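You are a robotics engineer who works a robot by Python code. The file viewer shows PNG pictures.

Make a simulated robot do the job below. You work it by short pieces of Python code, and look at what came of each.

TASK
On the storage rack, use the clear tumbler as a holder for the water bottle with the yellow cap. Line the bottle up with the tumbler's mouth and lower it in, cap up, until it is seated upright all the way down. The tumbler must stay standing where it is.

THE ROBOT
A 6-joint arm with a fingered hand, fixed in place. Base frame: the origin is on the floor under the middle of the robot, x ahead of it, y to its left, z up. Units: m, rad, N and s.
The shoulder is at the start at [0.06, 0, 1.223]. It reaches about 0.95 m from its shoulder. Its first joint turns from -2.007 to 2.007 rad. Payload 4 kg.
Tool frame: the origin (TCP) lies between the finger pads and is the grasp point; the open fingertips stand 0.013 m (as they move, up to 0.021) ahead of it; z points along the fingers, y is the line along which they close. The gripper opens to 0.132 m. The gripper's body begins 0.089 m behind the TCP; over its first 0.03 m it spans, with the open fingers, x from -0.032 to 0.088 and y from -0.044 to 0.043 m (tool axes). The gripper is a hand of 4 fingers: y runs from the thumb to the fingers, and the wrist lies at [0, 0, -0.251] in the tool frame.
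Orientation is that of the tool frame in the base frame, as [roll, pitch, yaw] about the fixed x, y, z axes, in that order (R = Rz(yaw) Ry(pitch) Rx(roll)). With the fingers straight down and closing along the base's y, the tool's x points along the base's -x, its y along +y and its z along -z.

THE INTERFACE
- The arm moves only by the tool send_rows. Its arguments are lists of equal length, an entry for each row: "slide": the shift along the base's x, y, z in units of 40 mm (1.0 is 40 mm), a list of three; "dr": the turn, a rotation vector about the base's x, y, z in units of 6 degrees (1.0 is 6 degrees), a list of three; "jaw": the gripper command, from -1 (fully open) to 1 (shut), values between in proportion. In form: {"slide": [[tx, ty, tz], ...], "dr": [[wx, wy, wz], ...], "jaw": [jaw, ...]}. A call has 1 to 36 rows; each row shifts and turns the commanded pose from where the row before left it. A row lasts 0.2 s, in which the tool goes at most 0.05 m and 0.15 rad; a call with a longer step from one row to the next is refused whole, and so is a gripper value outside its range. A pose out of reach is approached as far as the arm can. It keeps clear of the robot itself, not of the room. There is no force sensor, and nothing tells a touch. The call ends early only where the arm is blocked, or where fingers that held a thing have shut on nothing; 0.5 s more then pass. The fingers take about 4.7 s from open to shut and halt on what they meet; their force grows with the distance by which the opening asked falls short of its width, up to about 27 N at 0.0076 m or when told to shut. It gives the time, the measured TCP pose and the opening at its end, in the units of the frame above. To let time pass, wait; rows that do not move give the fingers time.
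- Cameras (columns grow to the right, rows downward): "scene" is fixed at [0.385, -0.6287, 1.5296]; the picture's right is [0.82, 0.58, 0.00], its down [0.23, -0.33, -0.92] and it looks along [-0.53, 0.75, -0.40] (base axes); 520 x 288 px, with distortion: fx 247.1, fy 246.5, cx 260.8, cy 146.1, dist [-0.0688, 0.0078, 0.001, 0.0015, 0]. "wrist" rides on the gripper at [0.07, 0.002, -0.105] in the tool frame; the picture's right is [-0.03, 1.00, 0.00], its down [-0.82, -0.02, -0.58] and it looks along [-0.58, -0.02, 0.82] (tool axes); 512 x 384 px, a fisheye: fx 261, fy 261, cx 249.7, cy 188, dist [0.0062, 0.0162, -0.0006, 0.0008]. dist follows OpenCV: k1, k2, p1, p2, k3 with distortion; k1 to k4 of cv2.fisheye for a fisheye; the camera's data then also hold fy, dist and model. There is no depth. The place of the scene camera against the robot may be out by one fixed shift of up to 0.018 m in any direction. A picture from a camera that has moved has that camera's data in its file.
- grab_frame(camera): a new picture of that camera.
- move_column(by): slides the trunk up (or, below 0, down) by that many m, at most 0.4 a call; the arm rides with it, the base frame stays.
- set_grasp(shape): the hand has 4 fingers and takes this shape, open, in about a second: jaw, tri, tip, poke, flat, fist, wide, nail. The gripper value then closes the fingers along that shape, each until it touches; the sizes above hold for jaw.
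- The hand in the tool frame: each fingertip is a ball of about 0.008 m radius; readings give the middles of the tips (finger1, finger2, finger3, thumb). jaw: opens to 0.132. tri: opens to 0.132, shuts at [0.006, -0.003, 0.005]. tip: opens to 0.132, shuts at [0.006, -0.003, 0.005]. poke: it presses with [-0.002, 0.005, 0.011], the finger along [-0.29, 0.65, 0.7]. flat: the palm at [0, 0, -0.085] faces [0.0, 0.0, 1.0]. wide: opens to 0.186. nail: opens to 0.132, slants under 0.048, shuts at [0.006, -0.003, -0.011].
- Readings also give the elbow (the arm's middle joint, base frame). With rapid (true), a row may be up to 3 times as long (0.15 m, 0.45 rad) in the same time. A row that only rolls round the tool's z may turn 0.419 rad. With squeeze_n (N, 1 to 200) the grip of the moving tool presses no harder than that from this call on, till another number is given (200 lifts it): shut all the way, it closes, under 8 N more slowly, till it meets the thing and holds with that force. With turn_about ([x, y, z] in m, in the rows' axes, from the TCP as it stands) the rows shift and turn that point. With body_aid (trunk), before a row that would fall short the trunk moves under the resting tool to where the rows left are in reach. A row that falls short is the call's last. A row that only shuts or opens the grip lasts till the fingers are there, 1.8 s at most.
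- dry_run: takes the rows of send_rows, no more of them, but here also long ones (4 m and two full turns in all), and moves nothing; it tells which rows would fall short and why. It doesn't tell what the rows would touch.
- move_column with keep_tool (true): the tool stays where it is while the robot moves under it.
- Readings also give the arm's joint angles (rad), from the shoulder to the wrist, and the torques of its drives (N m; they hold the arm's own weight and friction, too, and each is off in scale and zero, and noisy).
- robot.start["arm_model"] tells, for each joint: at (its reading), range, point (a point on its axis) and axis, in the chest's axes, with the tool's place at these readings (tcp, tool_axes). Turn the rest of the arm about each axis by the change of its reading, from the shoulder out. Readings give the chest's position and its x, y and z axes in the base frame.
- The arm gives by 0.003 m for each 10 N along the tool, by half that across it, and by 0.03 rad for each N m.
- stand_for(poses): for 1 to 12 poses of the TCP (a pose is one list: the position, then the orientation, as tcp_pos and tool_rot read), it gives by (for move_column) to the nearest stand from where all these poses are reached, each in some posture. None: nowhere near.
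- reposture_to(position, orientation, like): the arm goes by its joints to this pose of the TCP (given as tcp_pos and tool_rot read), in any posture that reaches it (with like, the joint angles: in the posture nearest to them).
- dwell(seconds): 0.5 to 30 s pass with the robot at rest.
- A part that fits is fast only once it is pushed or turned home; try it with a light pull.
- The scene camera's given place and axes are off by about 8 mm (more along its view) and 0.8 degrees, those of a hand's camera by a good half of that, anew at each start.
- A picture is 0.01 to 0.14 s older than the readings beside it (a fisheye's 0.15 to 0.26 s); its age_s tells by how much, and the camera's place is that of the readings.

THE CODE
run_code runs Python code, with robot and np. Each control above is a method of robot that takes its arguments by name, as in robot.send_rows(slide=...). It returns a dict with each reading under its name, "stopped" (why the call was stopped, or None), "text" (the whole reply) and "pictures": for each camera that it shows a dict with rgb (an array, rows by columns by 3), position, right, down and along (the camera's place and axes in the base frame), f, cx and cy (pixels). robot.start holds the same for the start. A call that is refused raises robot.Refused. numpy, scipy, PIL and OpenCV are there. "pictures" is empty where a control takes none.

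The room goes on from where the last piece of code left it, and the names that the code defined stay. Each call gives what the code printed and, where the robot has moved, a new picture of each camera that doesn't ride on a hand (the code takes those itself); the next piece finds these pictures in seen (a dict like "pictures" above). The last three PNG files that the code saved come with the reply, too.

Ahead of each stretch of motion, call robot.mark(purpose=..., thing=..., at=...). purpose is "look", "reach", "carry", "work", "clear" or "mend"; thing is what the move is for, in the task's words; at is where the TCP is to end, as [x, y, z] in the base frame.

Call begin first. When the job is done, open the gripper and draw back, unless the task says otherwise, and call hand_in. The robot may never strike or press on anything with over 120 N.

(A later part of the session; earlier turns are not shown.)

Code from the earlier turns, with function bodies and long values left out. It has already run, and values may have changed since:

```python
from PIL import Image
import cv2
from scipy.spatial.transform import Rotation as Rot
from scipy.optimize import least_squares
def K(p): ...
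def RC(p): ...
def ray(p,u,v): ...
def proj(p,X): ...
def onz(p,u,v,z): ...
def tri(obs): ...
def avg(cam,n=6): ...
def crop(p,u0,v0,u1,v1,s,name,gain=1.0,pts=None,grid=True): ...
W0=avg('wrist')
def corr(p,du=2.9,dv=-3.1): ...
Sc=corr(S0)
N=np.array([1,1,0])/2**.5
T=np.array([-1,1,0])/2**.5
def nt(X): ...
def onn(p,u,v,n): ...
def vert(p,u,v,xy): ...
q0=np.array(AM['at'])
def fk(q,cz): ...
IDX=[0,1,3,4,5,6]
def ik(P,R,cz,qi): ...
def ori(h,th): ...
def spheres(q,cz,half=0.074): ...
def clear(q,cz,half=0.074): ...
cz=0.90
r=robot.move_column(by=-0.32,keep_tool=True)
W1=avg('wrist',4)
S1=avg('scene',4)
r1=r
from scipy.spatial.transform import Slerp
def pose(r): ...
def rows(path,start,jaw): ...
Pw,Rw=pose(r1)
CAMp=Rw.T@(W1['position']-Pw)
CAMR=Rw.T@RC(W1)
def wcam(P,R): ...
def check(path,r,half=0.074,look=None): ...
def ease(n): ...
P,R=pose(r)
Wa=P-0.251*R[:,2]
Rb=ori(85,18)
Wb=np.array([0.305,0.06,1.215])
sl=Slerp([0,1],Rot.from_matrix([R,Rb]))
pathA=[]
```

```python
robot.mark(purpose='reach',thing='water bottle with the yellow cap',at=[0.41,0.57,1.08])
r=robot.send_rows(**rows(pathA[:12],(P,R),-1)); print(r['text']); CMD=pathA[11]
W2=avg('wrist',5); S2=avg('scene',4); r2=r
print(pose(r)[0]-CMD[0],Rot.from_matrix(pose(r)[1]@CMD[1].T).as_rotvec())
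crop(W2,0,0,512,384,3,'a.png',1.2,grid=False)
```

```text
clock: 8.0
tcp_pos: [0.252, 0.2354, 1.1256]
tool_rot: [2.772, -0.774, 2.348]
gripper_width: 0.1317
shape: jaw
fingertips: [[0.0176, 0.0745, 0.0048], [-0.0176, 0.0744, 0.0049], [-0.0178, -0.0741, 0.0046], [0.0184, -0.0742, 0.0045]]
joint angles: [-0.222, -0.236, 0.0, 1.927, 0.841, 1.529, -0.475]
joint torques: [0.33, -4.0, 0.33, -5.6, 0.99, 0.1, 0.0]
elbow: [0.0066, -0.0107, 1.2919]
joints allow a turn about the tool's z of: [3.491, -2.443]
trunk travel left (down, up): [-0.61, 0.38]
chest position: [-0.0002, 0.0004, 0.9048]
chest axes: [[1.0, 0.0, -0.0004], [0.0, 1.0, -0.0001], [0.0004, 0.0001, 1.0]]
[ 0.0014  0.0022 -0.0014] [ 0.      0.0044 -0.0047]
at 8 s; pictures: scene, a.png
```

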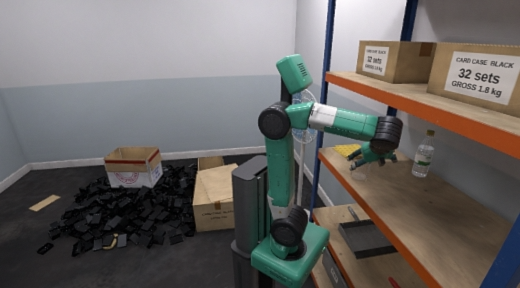

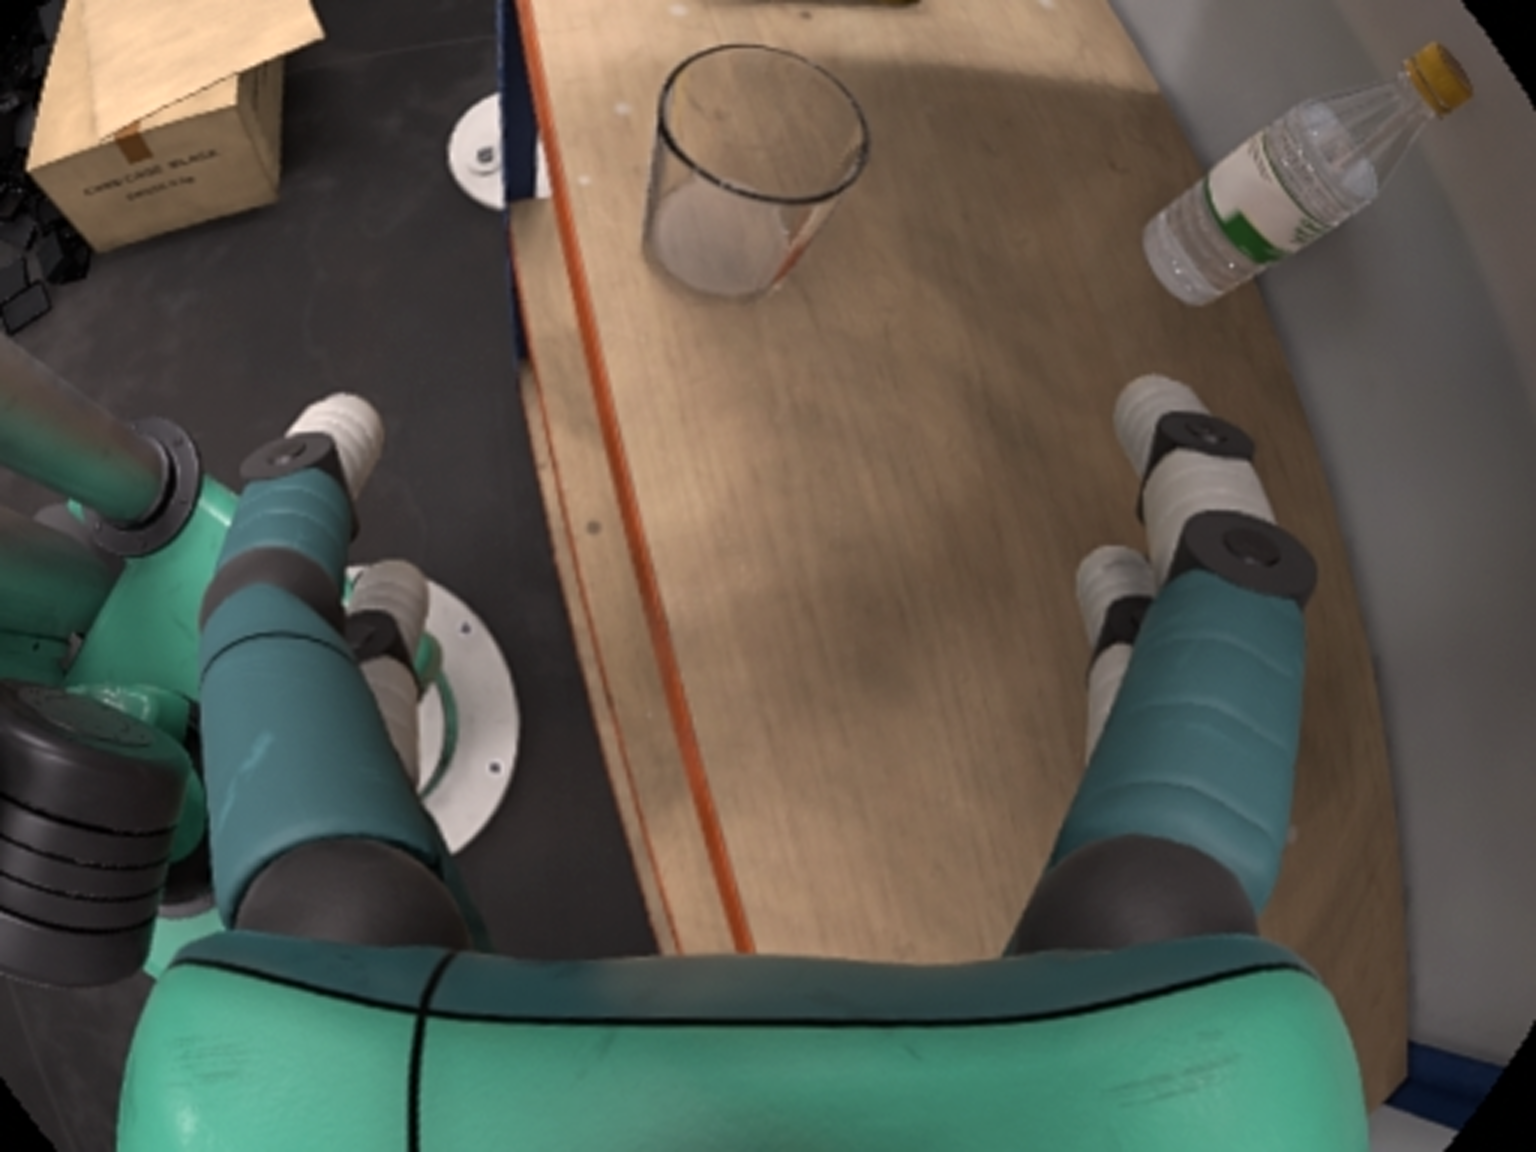

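```python
crop(W2,200,5,305,110,10,'a.png',1.2)
crop(W2,372,5,500,110,9,'b.png',1.4)
print(W2['position'],wcam(*pose(r2))['position'])
print('base',tri([(W2,240,77),(W0,473,10)]))
print('bottle base',tri([(W2,396,85),(W0,508,152)]))
print('cap',tri([(W2,479.5,25.5),(Sc,430,132.5)]))
```

```text
[0.2401 0.1951 1.2457] [0.2417 0.1962 1.245 ]
base (array([0.1741, 0.4706, 0.8733]), [0.0009950450402283287, 0.0009950450402282853])
bottle base (array([0.4183, 0.5963, 0.9532]), [0.004843831322714246, 0.004843831322714206])
cap (array([0.4122, 0.5722, 1.1572]), [0.0001379089310122535, 0.00013790893101225756])
at 8 s; pictures: a.png, b.png
```

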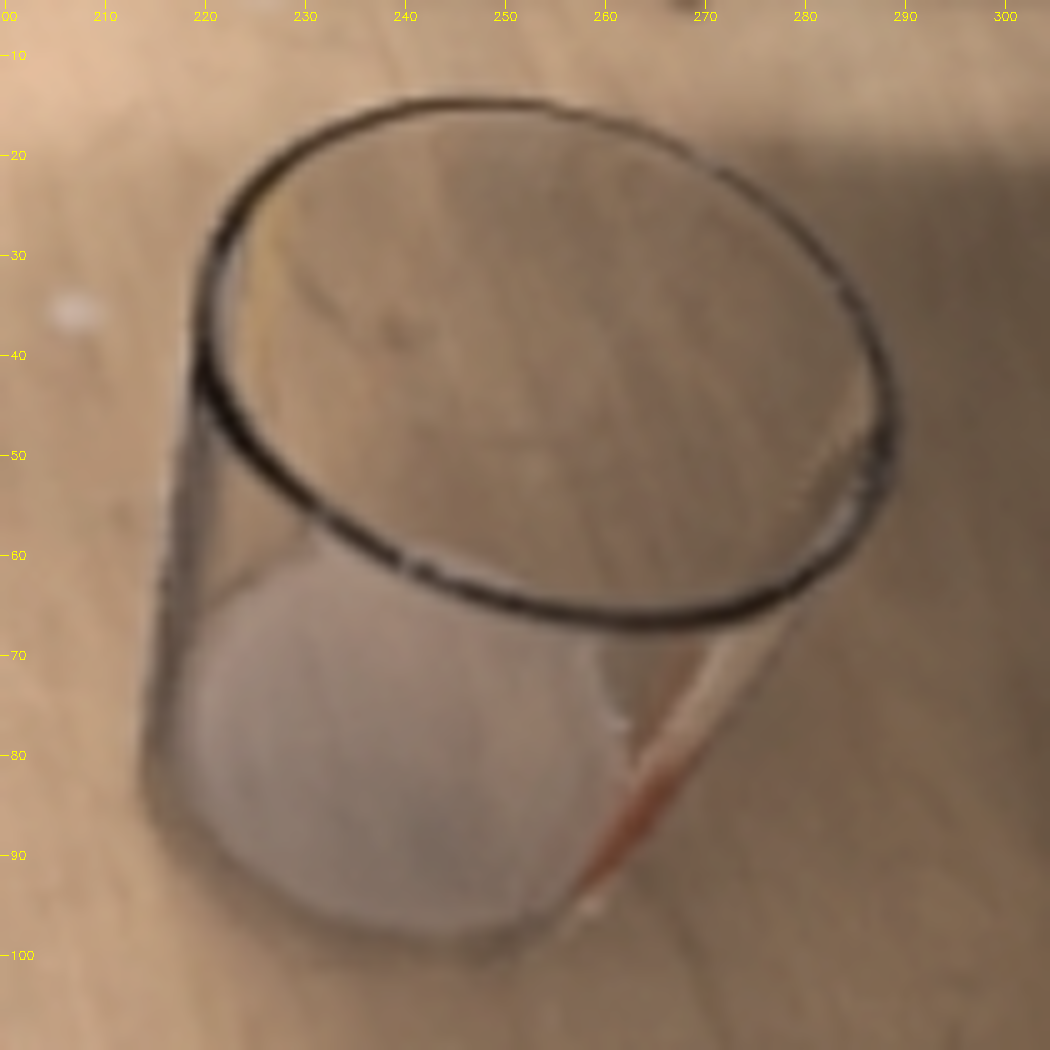

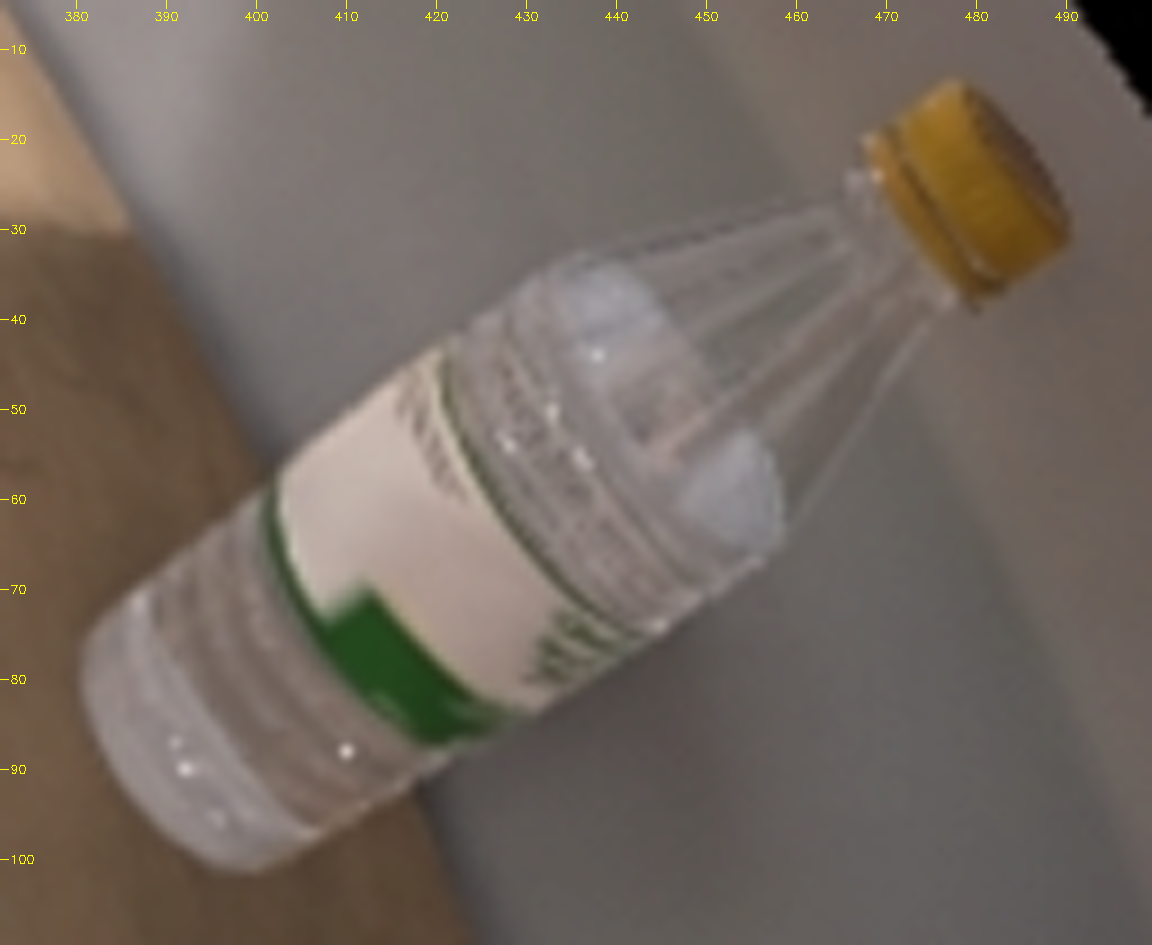

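```python
def circ(x,y,z,rad,n=60):
    a=np.linspace(0,2*np.pi,n,endpoint=False); return np.c_[x+rad*np.cos(a),y+rad*np.sin(a),np.full(n,z)]
print(tri([(W2,254,39),(Sc,361,160.5)]),tri([(W2,240,77),(Sc,358.5,176)]))
for i in (15,16,17,18):
    uv=proj(wcam(*pathA[i]),circ(0.19,0.405,1.035,0.04)); print(i,uv.min(0),uv.max(0))
r=robot.send_rows(**rows(pathA[12:17],CMD,-1)); print(r['text']); CMD=pathA[16]
W3=avg('wrist',5); S3=avg('scene',4); r3=r
print(pose(r)[0]-CMD[0],Rot.from_matrix(pose(r)[1]@CMD[1].T).as_rotvec())
crop(W3,0,0,512,384,3,'a.png',1.2,grid=False)
```

```text
(array([0.182 , 0.4253, 1.017 ]), [0.0032175172106497863, 0.0032175172106497624]) (array([0.1835, 0.4222, 0.9383]), [0.003012840449106009, 0.003012840449106071])
15 [129.3906  87.5526] [200.439 139.622]
16 [115.3456 105.3022] [184.6707 158.3407]
17 [104.2084 121.6342] [171.5832 175.5927]
18 [ 95.6888 135.9132] [161.1266 190.6461]
clock: 9.4
tcp_pos: [0.298, 0.2894, 1.1317]
tool_rot: [2.905, -1.137, 1.852]
gripper_width: 0.1317
shape: jaw
fingertips: [[0.0176, 0.0745, 0.0048], [-0.0176, 0.0744, 0.0049], [-0.0178, -0.0741, 0.0046], [0.0184, -0.0742, 0.0045]]
joint angles: [-0.244, -0.215, 0.0, 2.103, 1.222, 1.248, -0.321]
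joint torques: [-0.35, -4.62, 0.25, -5.65, 1.15, 0.16, -0.01]
elbow: [0.013, -0.0102, 1.2948]
joints allow a turn about the tool's z of: [3.316, -2.618]
trunk travel left (down, up): [-0.61, 0.38]
chest position: [-0.0006, 0.0003, 0.9048]
chest axes: [[1.0, 0.0, 0.0001], [0.0, 1.0, 0.0], [-0.0001, 0.0, 1.0]]
[-0.0004  0.0023 -0.0035] [-0.0019  0.0016 -0.0018]
at 9 s; pictures: scene, a.png
```

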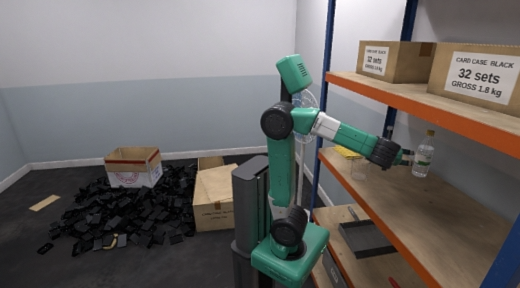

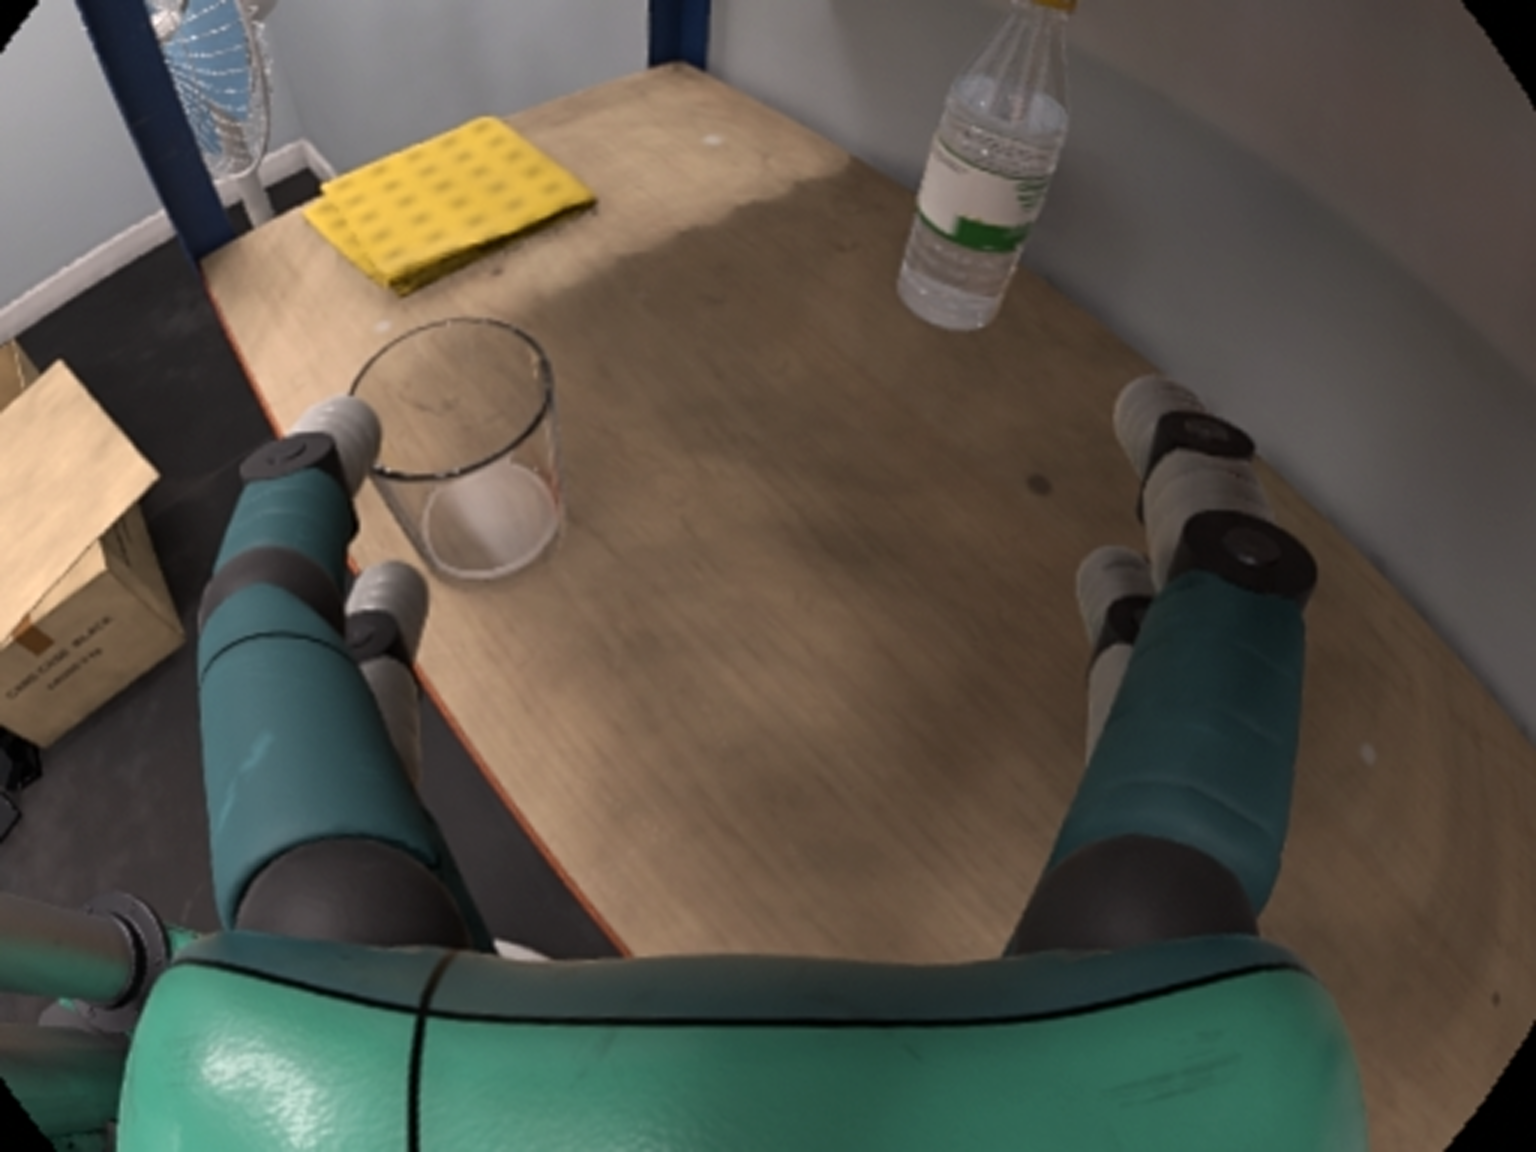

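```python
for W,rr in ((W0,robot.start),(W1,r1),(W2,r2),(W3,r3)):
    P_,R_=pose(rr); print(R_.T@(W['position']-P_),Rot.from_matrix(CAMR.T@R_.T@RC(W)).as_rotvec())
print('knot',tri([(W0,455,164),(W3,346,161)]),tri([(W0,455,164),(W3,346,161),(Sc,425.5,189.7)]))
print('spot',tri([(W2,268,4.7),(W3,165,90)]),tri([(W2,226,3),(W3,127,108.5)]))
# hand mask
hm=np.ones((384,512),np.uint8)
for poly in ([(100,1152),(115,1000),(170,935),(205,920),(185,620),(235,450),(330,380),(395,400),(385,480),(370,545),(440,570),(430,780),(505,935),(990,945),(1075,770),(1065,560),(1130,530),(1100,390),(1160,360),(1265,420),(1330,560),(1290,920),(1350,990),(1385,1152)],):
    cv2.fillPoly(hm,[np.round(np.array(poly)/3).astype(np.int32)],0)
uu,vv=np.meshgrid(np.arange(512),np.arange(384)); hm[np.hypot(uu-249.7,vv-188)>295]=0
def rect(p,z,res=0.001,n0=0.33,n1=0.80,t0=-0.45,t1=0.5,mask=hm):
    nn,tt=np.meshgrid(np.arange(n0,n1,res),np.arange(t1,t0,-res))
    X=nn[...,None]*N+tt[...,None]*T+np.array([0,0,z]); uv=proj(p,X.reshape(-1,3)).reshape(*nn.shape,2).astype(np.float32)
    im=cv2.remap(p['rgb'],uv[...,0],uv[...,1],cv2.INTER_CUBIC); m=cv2.remap(mask,uv[...,0],uv[...,1],cv2.INTER_NEAREST)
    return im*m[...,None],m,uv
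ims=[rect(W,0.95)[0] for W in (W1,W2,W3)]
Image.fromarray(np.clip(np.hstack(ims)*1.3,0,255).astype(np.uint8)).save('a.png')
crop(W3,105,95,205,205,10,'b.png',1.2)
```

```text
[ 0.0681  0.0022 -0.1063] [0.0003 0.     0.0001]
[ 0.0687  0.0036 -0.1057] [ 0. -0.  0.]
[ 0.0694  0.0019 -0.1066] [ 0.0021 -0.0012 -0.0025]
[ 0.0705  0.0018 -0.1058] [ 0.0005  0.0014 -0.0022]
knot (array([0.4722, 0.4909, 0.906 ]), [0.0006996137532683265, 0.000699613753268453]) (array([0.4521, 0.4573, 0.9425]), [0.004740937521756873, 0.0032961531576019155, 0.001576076397449006])
spot (array([0.1554, 0.5538, 0.9743]), [0.002400455717541072, 0.002400455717540934]) (array([0.1042, 0.5067, 0.9751]), [0.0029197261845469447, 0.0029197261845468965])
at 9 s; pictures: a.png, b.png
```

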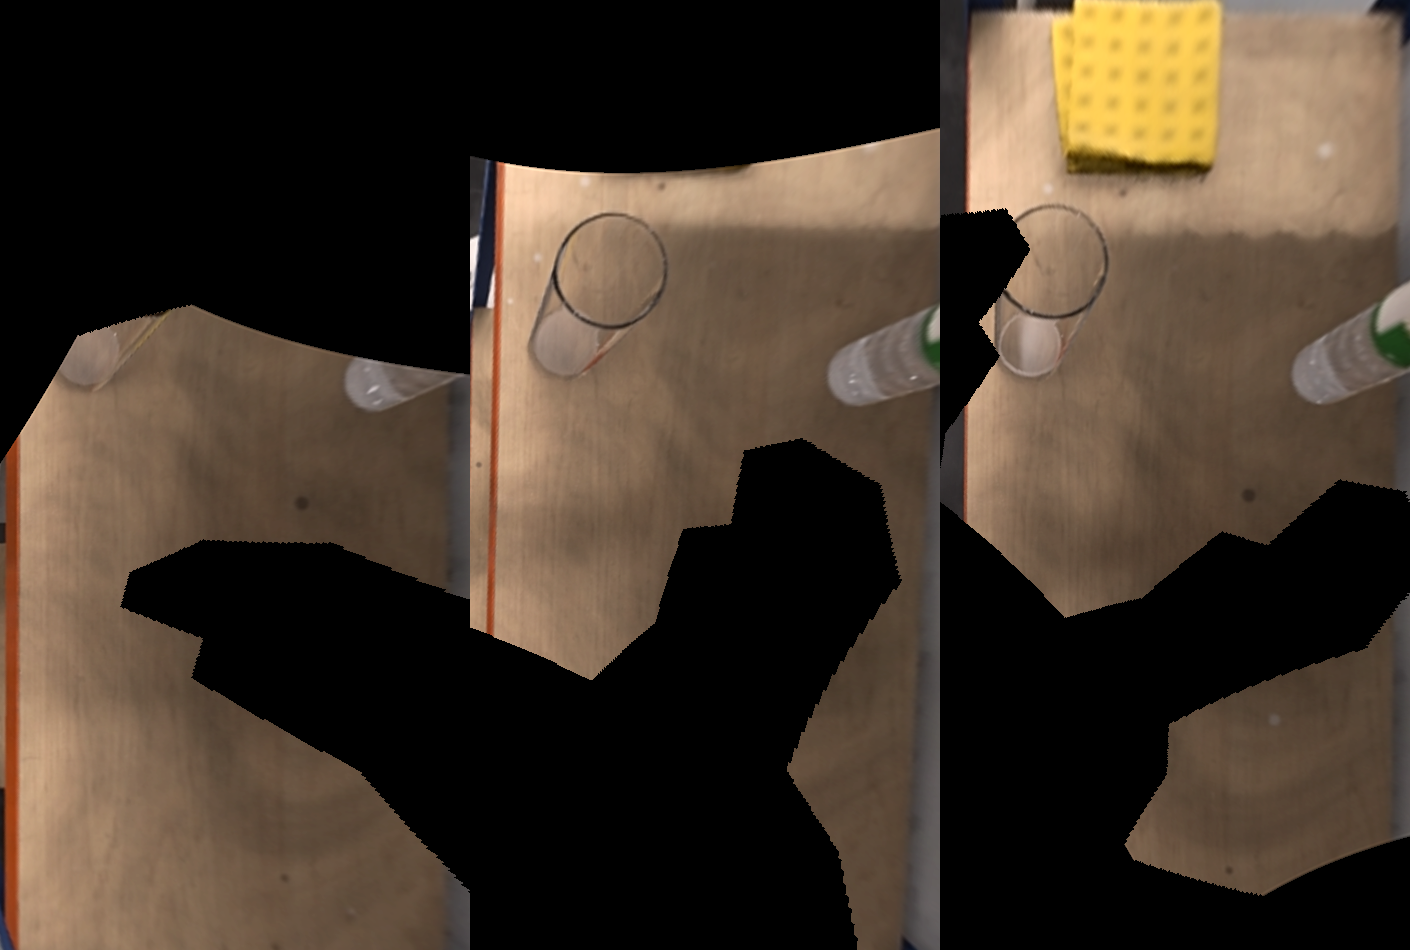

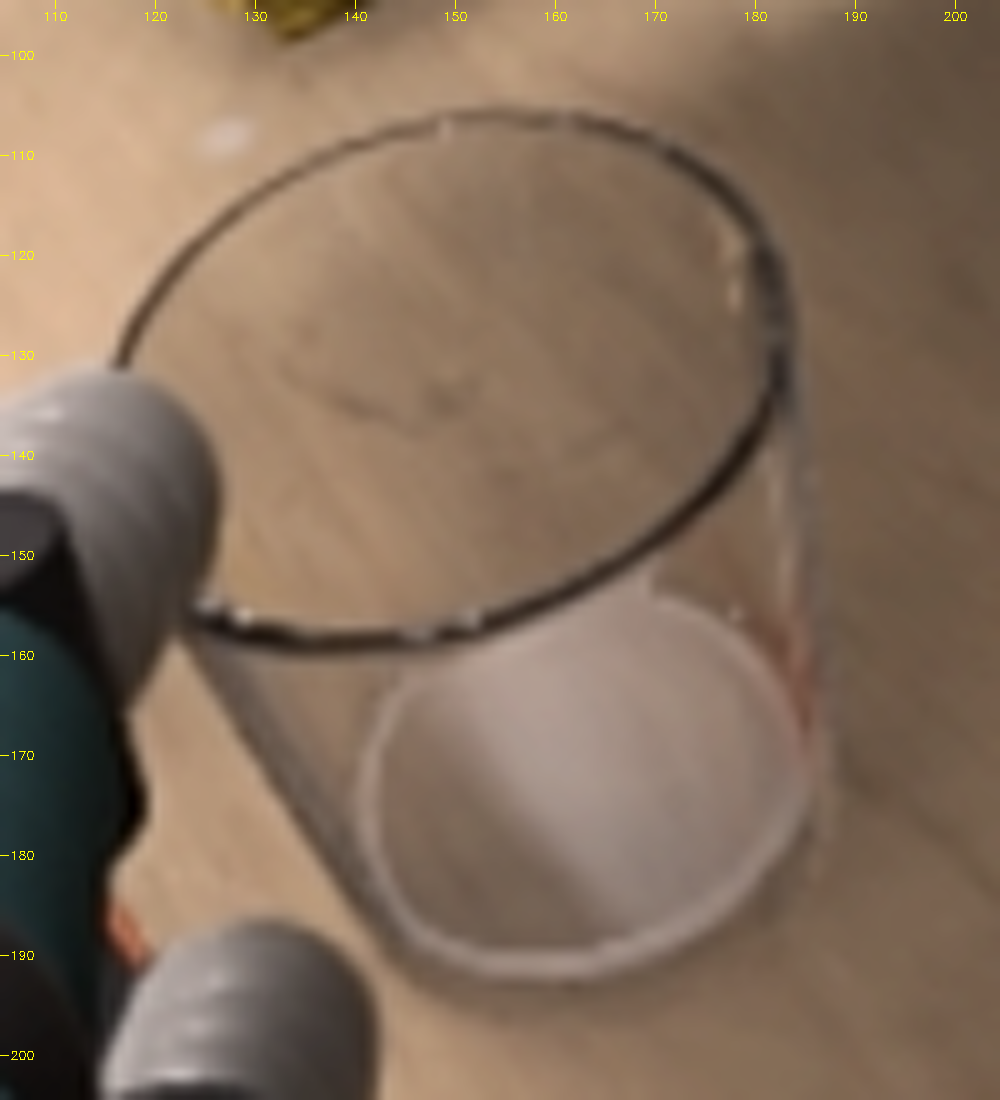

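```python
from scipy.ndimage import gaussian_filter, map_coordinates
def hp(im,m):
    g=np.log(im.astype(float).mean(2)+5)*m; w=m.astype(float)
    return ((gaussian_filter(g,1.3)/(gaussian_filter(w,1.3)+1e-6)-gaussian_filter(g,7)/(gaussian_filter(w,7)+1e-6))*m).astype(np.float32)
def woodmask(p,base=None):
    rgb=cv2.GaussianBlur(p['rgb'],(0,0),1).astype(float)+1; a=rgb[...,0]/rgb[...,2]
    m=((a>1.25)&(a<1.9)).astype(np.uint8)*(hm if base is None else base)
    for x,y,rad,zt in ((0.19,0.41,0.05,1.04),(0.413,0.585,0.042,1.16)):
        X=np.r_[circ(x,y,0.945,rad),circ(x,y,zt,rad)]
        if ((X-p['position'])@p['along']).min()>0: cv2.fillConvexPoly(m,cv2.convexHull(proj(p,X).astype(np.int32)),0)
    return m
def matches(A,B,z=0.95,h=22,s=18,thr=0.7,ma=None,mb=None):
    ia,ma,ua=rect(A,z,mask=woodmask(A,ma)); ib,mb,ub=rect(B,z,mask=woodmask(B,mb)); ha,hb=hp(ia,ma),hp(ib,mb); out=[]
    for y in range(h+s,ha.shape[0]-h-s,18):
        for x in range(h+s,ha.shape[1]-h-s,18):
            if ma[y-h:y+h+1,x-h:x+h+1].mean()<0.93 or mb[y-h:y+h+1,x-h:x+h+1].mean()<0.9: continue
            c=cv2.matchTemplate(hb[y-h-s:y+h+s+1,x-h-s:x+h+s+1],ha[y-h:y+h+1,x-h:x+h+1],cv2.TM_CCOEFF_NORMED)
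            j,i=np.unravel_index(c.argmax(),c.shape)
            if c[j,i]<thr or not(0<i<2*s and 0<j<2*s): continue
            dx=0.5*(c[j,i-1]-c[j,i+1])/(c[j,i-1]-2*c[j,i]+c[j,i+1]); dy=0.5*(c[j-1,i]-c[j+1,i])/(c[j-1,i]-2*c[j,i]+c[j+1,i])
            xb,yb=x+i-s+dx,y+j-s+dy
            out.append([*ua[y,x],*[map_coordinates(ub[...,k],[[yb],[xb]],order=1)[0] for k in (0,1)]])
    return np.array(out).reshape(-1,4)
V=[(W1,r1),(W2,r2),(W3,r3)]
M={(i,j):matches(V[i][0],V[j][0]) for i,j in ((0,1),(0,2),(1,2))}
M[(1,2)]=np.r_[M[(1,2)],[[268,4.7,165,90],[226,3,127.3,108.3]]]
print({k:len(v) for k,v in M.items()})
def ridge(p,uv,keep=lambda u,v:True,w=3):
    g=gaussian_filter(p['rgb'].astype(float).mean(2),0.6); t=np.roll(uv,-1,0)-np.roll(uv,1,0); nrm=np.c_[t[:,1],-t[:,0]]; nrm/=np.linalg.norm(nrm,axis=1)[:,None]; out=[]
    ss=np.arange(-w,w+.01,0.1)
    for a,b in zip(uv,nrm):
        q=a+ss[:,None]*b; val=map_coordinates(g,[q[:,1],q[:,0]],order=3,mode='nearest'); k=val.argmin()
        if 3<k<len(ss)-4 and keep(*q[k]) and min(val[:k].max(),val[k:].max())-val[k]>12: out.append(q[k])
    return np.array(out)
def ell(pts):
    (cx,cy),(a,b),an=cv2.fitEllipse(np.array(pts,np.float32)); t=np.linspace(0,2*np.pi,60,endpoint=False); an=np.radians(an)
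    return np.c_[cx+a/2*np.cos(t)*np.cos(an)-b/2*np.sin(t)*np.sin(an),cy+a/2*np.cos(t)*np.sin(an)+b/2*np.sin(t)*np.cos(an)]
RIM={1:ridge(W2,ell([(247,14.7),(228,20.5),(220,38),(226,51),(245,63.5),(265,66.7),(280,62.5),(288,47),(283.5,33),(270,21)])),
     2:ridge(W3,ell([(155,106),(135,111.5),(117,129.5),(126,156.5),(138,159),(160,154.5),(176,143.5),(182,130),(180,117),(172,110)]),lambda u,v: not(u<129 and v>130))}
print({k:len(v) for k,v in RIM.items()})
def nrm_(uv):
    n=cv2.fisheye.undistortPoints(np.array(uv,float).reshape(-1,1,2),K(W0),np.array(W0['dist']))[:,0]; d=np.c_[n,np.ones(len(n))]; return d/np.linalg.norm(d,axis=1)[:,None]
CAMp=np.array([0.07,0.002,-0.105])
def camfix(W,rr,m,e=np.zeros(6)):
    P_,R_=pose(rr); p=dict(W); pos=0.5*(W['position']+P_+R_@CAMp); Rm=RC(W)
    p['position']=pos+Rm@m[:3]+e[:3]; Rm=Rot.from_rotvec(e[3:]).as_matrix()@Rm@Rot.from_rotvec(m[3:6]).as_matrix(); p['right'],p['down'],p['along']=Rm.T; return p
def plane(p,uv,z):
    d=nrm_(uv)@RC(p).T; return p['position']+d*((z-p['position'][2])/d[:,2])[:,None]
def BA(V,M,RIM,extra=None,x_extra=[]):
    nv=len(V)
    def f(x):
        m=x[:6];z=x[6];g=x[7:11];E=x[11:11+6*nv].reshape(nv,6); C=[camfix(*V[i],m,E[i]) for i in range(nv)]
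        res=[m[:3]/[0.004,0.004,0.006],m[3:]/0.008,(E/[.001,.001,.001,.002,.002,.002]).ravel()]
        rob=lambda r: r/np.sqrt(1+np.abs(r)/1.0)
        for (i,j),mm in M.items():
            if len(mm): res.append(rob((proj(C[j],plane(C[i],mm[:,:2],z))-mm[:,2:]).ravel()/0.7))
        for i,uv in RIM.items(): res.append(rob((np.linalg.norm(plane(C[i],uv,g[2])[:,:2]-g[:2],axis=1)-g[3])/0.0007))
        if extra: res.append(extra(C,x,x[11+6*nv:]))
        return np.concatenate(res)
    s=least_squares(f,np.r_[np.zeros(6),0.95,0.19,0.41,1.03,0.04,np.zeros(6*nv),x_extra],x_scale=0.001)
    sd=np.sqrt(np.diag(np.linalg.inv(s.jac.T@s.jac)))
    print('mount',s.x[:6],sd[:6]);print('z',s.x[6],sd[6],'rim',s.x[7:11],sd[7:11],'rms',np.sqrt(np.mean(s.fun**2)));print(s.x[11:11+6*nv].reshape(nv,6)); print('extra',s.x[11+6*nv:],sd[11+6*nv:])
    return s.x,[camfix(*V[i],s.x[:6],s.x[11+6*i:17+6*i]) for i in range(nv)]
X,C=BA(V,M,RIM)
```

```text
{(0, 1): 135, (0, 2): 184, (1, 2): 241}
{1: 58, 2: 44}
mount [ 0.0033  0.0026 -0.0038 -0.0057 -0.0036 -0.0073] [0.0027 0.0011 0.0047 0.002  0.0016 0.0038]
z 0.9409511218108427 0.005642051822790485 rim [0.191  0.4008 1.0357 0.039 ] [0.0032 0.0043 0.005  0.0005] rms 0.4496827499927226
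[[ 0.0004  0.001  -0.0002  0.0046  0.0052 -0.0068]
 [-0.0018 -0.0014  0.0001 -0.0093 -0.0079  0.0098]
 [ 0.0014  0.0004  0.0001  0.0038  0.0022 -0.0032]]
extra [] []
at 9 s; pictures: none, as the robot has not moved
```

```python
def nrm2(p,uv):
    n=cv2.fisheye.undistortPoints(np.array(uv,float).reshape(-1,1,2),K(p),np.array(p['dist']))[:,0]; d=np.c_[n,np.ones(len(n))]; return d/np.linalg.norm(d,axis=1)[:,None]
def plane(p,uv,z):
    d=nrm2(p,uv)@RC(p).T; return p['position']+d*((z-p['position'][2])/d[:,2])[:,None]
def camfix(W,rr,m,e=np.zeros(6)):
    P_,R_=pose(rr); p=dict(W); pos=0.5*(W['position']+P_+R_@CAMp); Rm=RC(W)
    p['position']=pos+Rm@m[:3]+e[:3]; Rm=Rot.from_rotvec(e[3:]).as_matrix()@Rm@Rot.from_rotvec(m[3:6]).as_matrix(); p['right'],p['down'],p['along']=Rm.T
    p['f']=p['fy']=261*(1+m[6]); p['cx']=249.7+261*m[7]; p['cy']=188+261*m[8]; p['dist']=W['dist']+np.array([m[9],0,0,0]); return p
def BA(V,M,RIM,extra=None,x_extra=[],si=0.01,sr=0.003):
    nv=len(V)
    def f(x):
        m=x[:10];z=x[10];g=x[11:15];E=x[15:15+6*nv].reshape(nv,6); C=[camfix(*V[i],m,E[i]) for i in range(nv)]
        res=[m[:3]/[0.004,0.004,0.006],m[3:6]/0.008,m[6:]/si,(E/[.001,.001,.001,sr,sr,sr]).ravel()]
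        rob=lambda r: r/np.sqrt(1+np.abs(r)/1.0)
        for (i,j),mm in M.items():
            if len(mm): res.append(rob((proj(C[j],plane(C[i],mm[:,:2],z))-mm[:,2:]).ravel()/0.7))
        for i,uv in RIM.items(): res.append(rob((np.linalg.norm(plane(C[i],uv,g[2])[:,:2]-g[:2],axis=1)-g[3])/0.0007))
        if extra: res.append(extra(C,x,x[15+6*nv:]))
        return np.concatenate(res)
    s=least_squares(f,np.r_[np.zeros(10),0.95,0.19,0.41,1.03,0.04,np.zeros(6*nv),x_extra],x_scale=0.001)
    sd=np.sqrt(np.diag(np.linalg.inv(s.jac.T@s.jac)))
    print('mount',s.x[:10],sd[:10]);print('z',s.x[10],sd[10],'rim',s.x[11:15],sd[11:15],'cost',s.cost);print(s.x[15:15+6*nv].reshape(nv,6)); print('extra',s.x[15+6*nv:],sd[15+6*nv:])
    return s.x,[camfix(*V[i],s.x[:10],s.x[15+6*i:21+6*i]) for i in range(nv)]
SIL={1:[(386,71),(394,64.3),(401.5,57.3),(410,50.3),(420,43),(408,97.3),(420,90),(431,83.7),(443,75.5),(452,69.7)]}
def bsil(C,x,b):
    out=[]
    for i,uv in SIL.items():
        d=(nrm2(C[i],uv)@RC(C[i]).T)[:,:2]; d/=np.linalg.norm(d,axis=1)[:,None]; w=b[:2]-C[i]['position'][:2]
        out.append((np.abs(d[:,0]*w[1]-d[:,1]*w[0])-b[2])/0.0008)
    return np.concatenate(out)
X,C=BA(V,M,RIM)
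crop(W3,285,0,375,120,9,'a.png',1.5)
```

```text
mount [ 0.0032  0.0025 -0.0038 -0.0049 -0.0043 -0.0066  0.0023 -0.0024 -0.0012
  0.0002] [0.0027 0.0012 0.0047 0.0045 0.0044 0.0052 0.0057 0.0048 0.0027 0.0016]
z 0.9410194248338462 0.00575722570743388 rim [0.1918 0.401  1.0352 0.0389] [0.0034 0.0048 0.0052 0.0006] cost 99.1855187179484
[[ 0.0005  0.0009 -0.0002  0.004   0.0057 -0.007 ]
 [-0.0019 -0.0012  0.0002 -0.0101 -0.0083  0.0098]
 [ 0.0014  0.0003  0.      0.0038  0.0019 -0.0033]]
extra [] []
at 9 s; pictures: a.png
```

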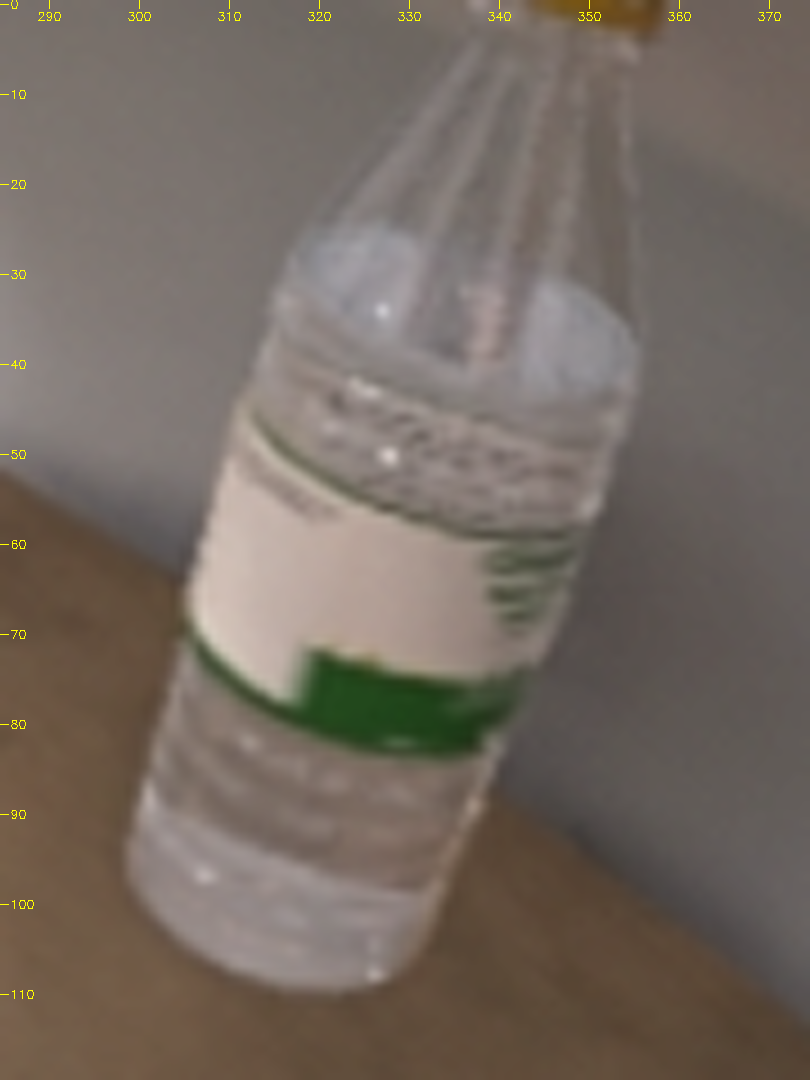

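```python
W3b=avg('wrist',4)
print(W3b['position']-W3['position'],Rot.from_matrix(RC(W3b)@RC(W3).T).as_rotvec())
g=lambda p:p['rgb'][0:120,80:400].astype(np.float32).mean(2)
print(cv2.phaseCorrelate(g(W3),g(W3b)))
for W,rr in V:
    p,R_,_,_=fk(np.array(rr['joint angles']),rr['chest position'][2]); print(p-pose(rr)[0],Rot.from_matrix(R_@pose(rr)[1].T).as_rotvec())
SIL[2]=[(311.3,43),(308.3,55),(305.3,66),(302.3,79),(299.8,89),(353.5,48),(350.8,57.5),(347,67),(340.5,82.5),(337,91),(333.5,100)]
X,C=BA(V,M,RIM,bsil,[0.413,0.585,0.032],si=0.003,sr=0.005)
Bx,By,Br=X[-3:]; zs=X[10]
for k,(c,box,nm) in enumerate(((C[1],(372,5,500,110,9),'a.png'),(C[2],(285,0,375,120,9),'b.png'))):
    pts=np.concatenate([proj(c,circ(Bx,By,zs+h,rad)) for h,rad in ((0.003,Br-.003),(0.05,Br),(0.10,Br),(0.14,Br),(0.22,0.016))])
    crop(c,*box,nm,1.5,pts)
pts=np.concatenate([proj(C[2],circ(X[11],X[12],z,rad)) for z,rad in ((X[13],X[14]),(zs,0.036),(zs+.008,0.034))])
crop(C[2],105,95,205,205,10,'c.png',1.2,pts)
```

```text
[0. 0. 0.] [-0.  0. -0.]
((-0.00390851469842346, -0.003466919692527881), 0.9901825614770253)
[-0.0005  0.0017 -0.0003] [-0.0008  0.0006 -0.0024]
[-0.0012 -0.0005  0.0004] [0.     0.0024 0.0005]
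[-0.0007  0.0006  0.0013] [ 0.0019 -0.      0.0016]
mount [ 0.0032  0.0026 -0.0038 -0.005  -0.003  -0.0043 -0.0001 -0.0002 -0.0008
  0.0007] [0.0027 0.0011 0.0047 0.0039 0.004  0.0054 0.0026 0.0025 0.002  0.0013]
z 0.9419436413436153 0.005769075022824417 rim [0.1919 0.4004 1.036  0.0389] [0.0035 0.0045 0.0051 0.0005] cost 89.36189695563844
[[ 0.0006  0.0009 -0.0003  0.0028  0.0063 -0.0075]
 [-0.0019 -0.0011  0.0002 -0.0112 -0.0088  0.0097]
 [ 0.0013  0.0002  0.      0.0032  0.0009 -0.0036]]
extra [0.4189 0.5926 0.0322] [0.0041 0.0074 0.0005]
at 9 s; pictures: a.png, b.png, c.png
```

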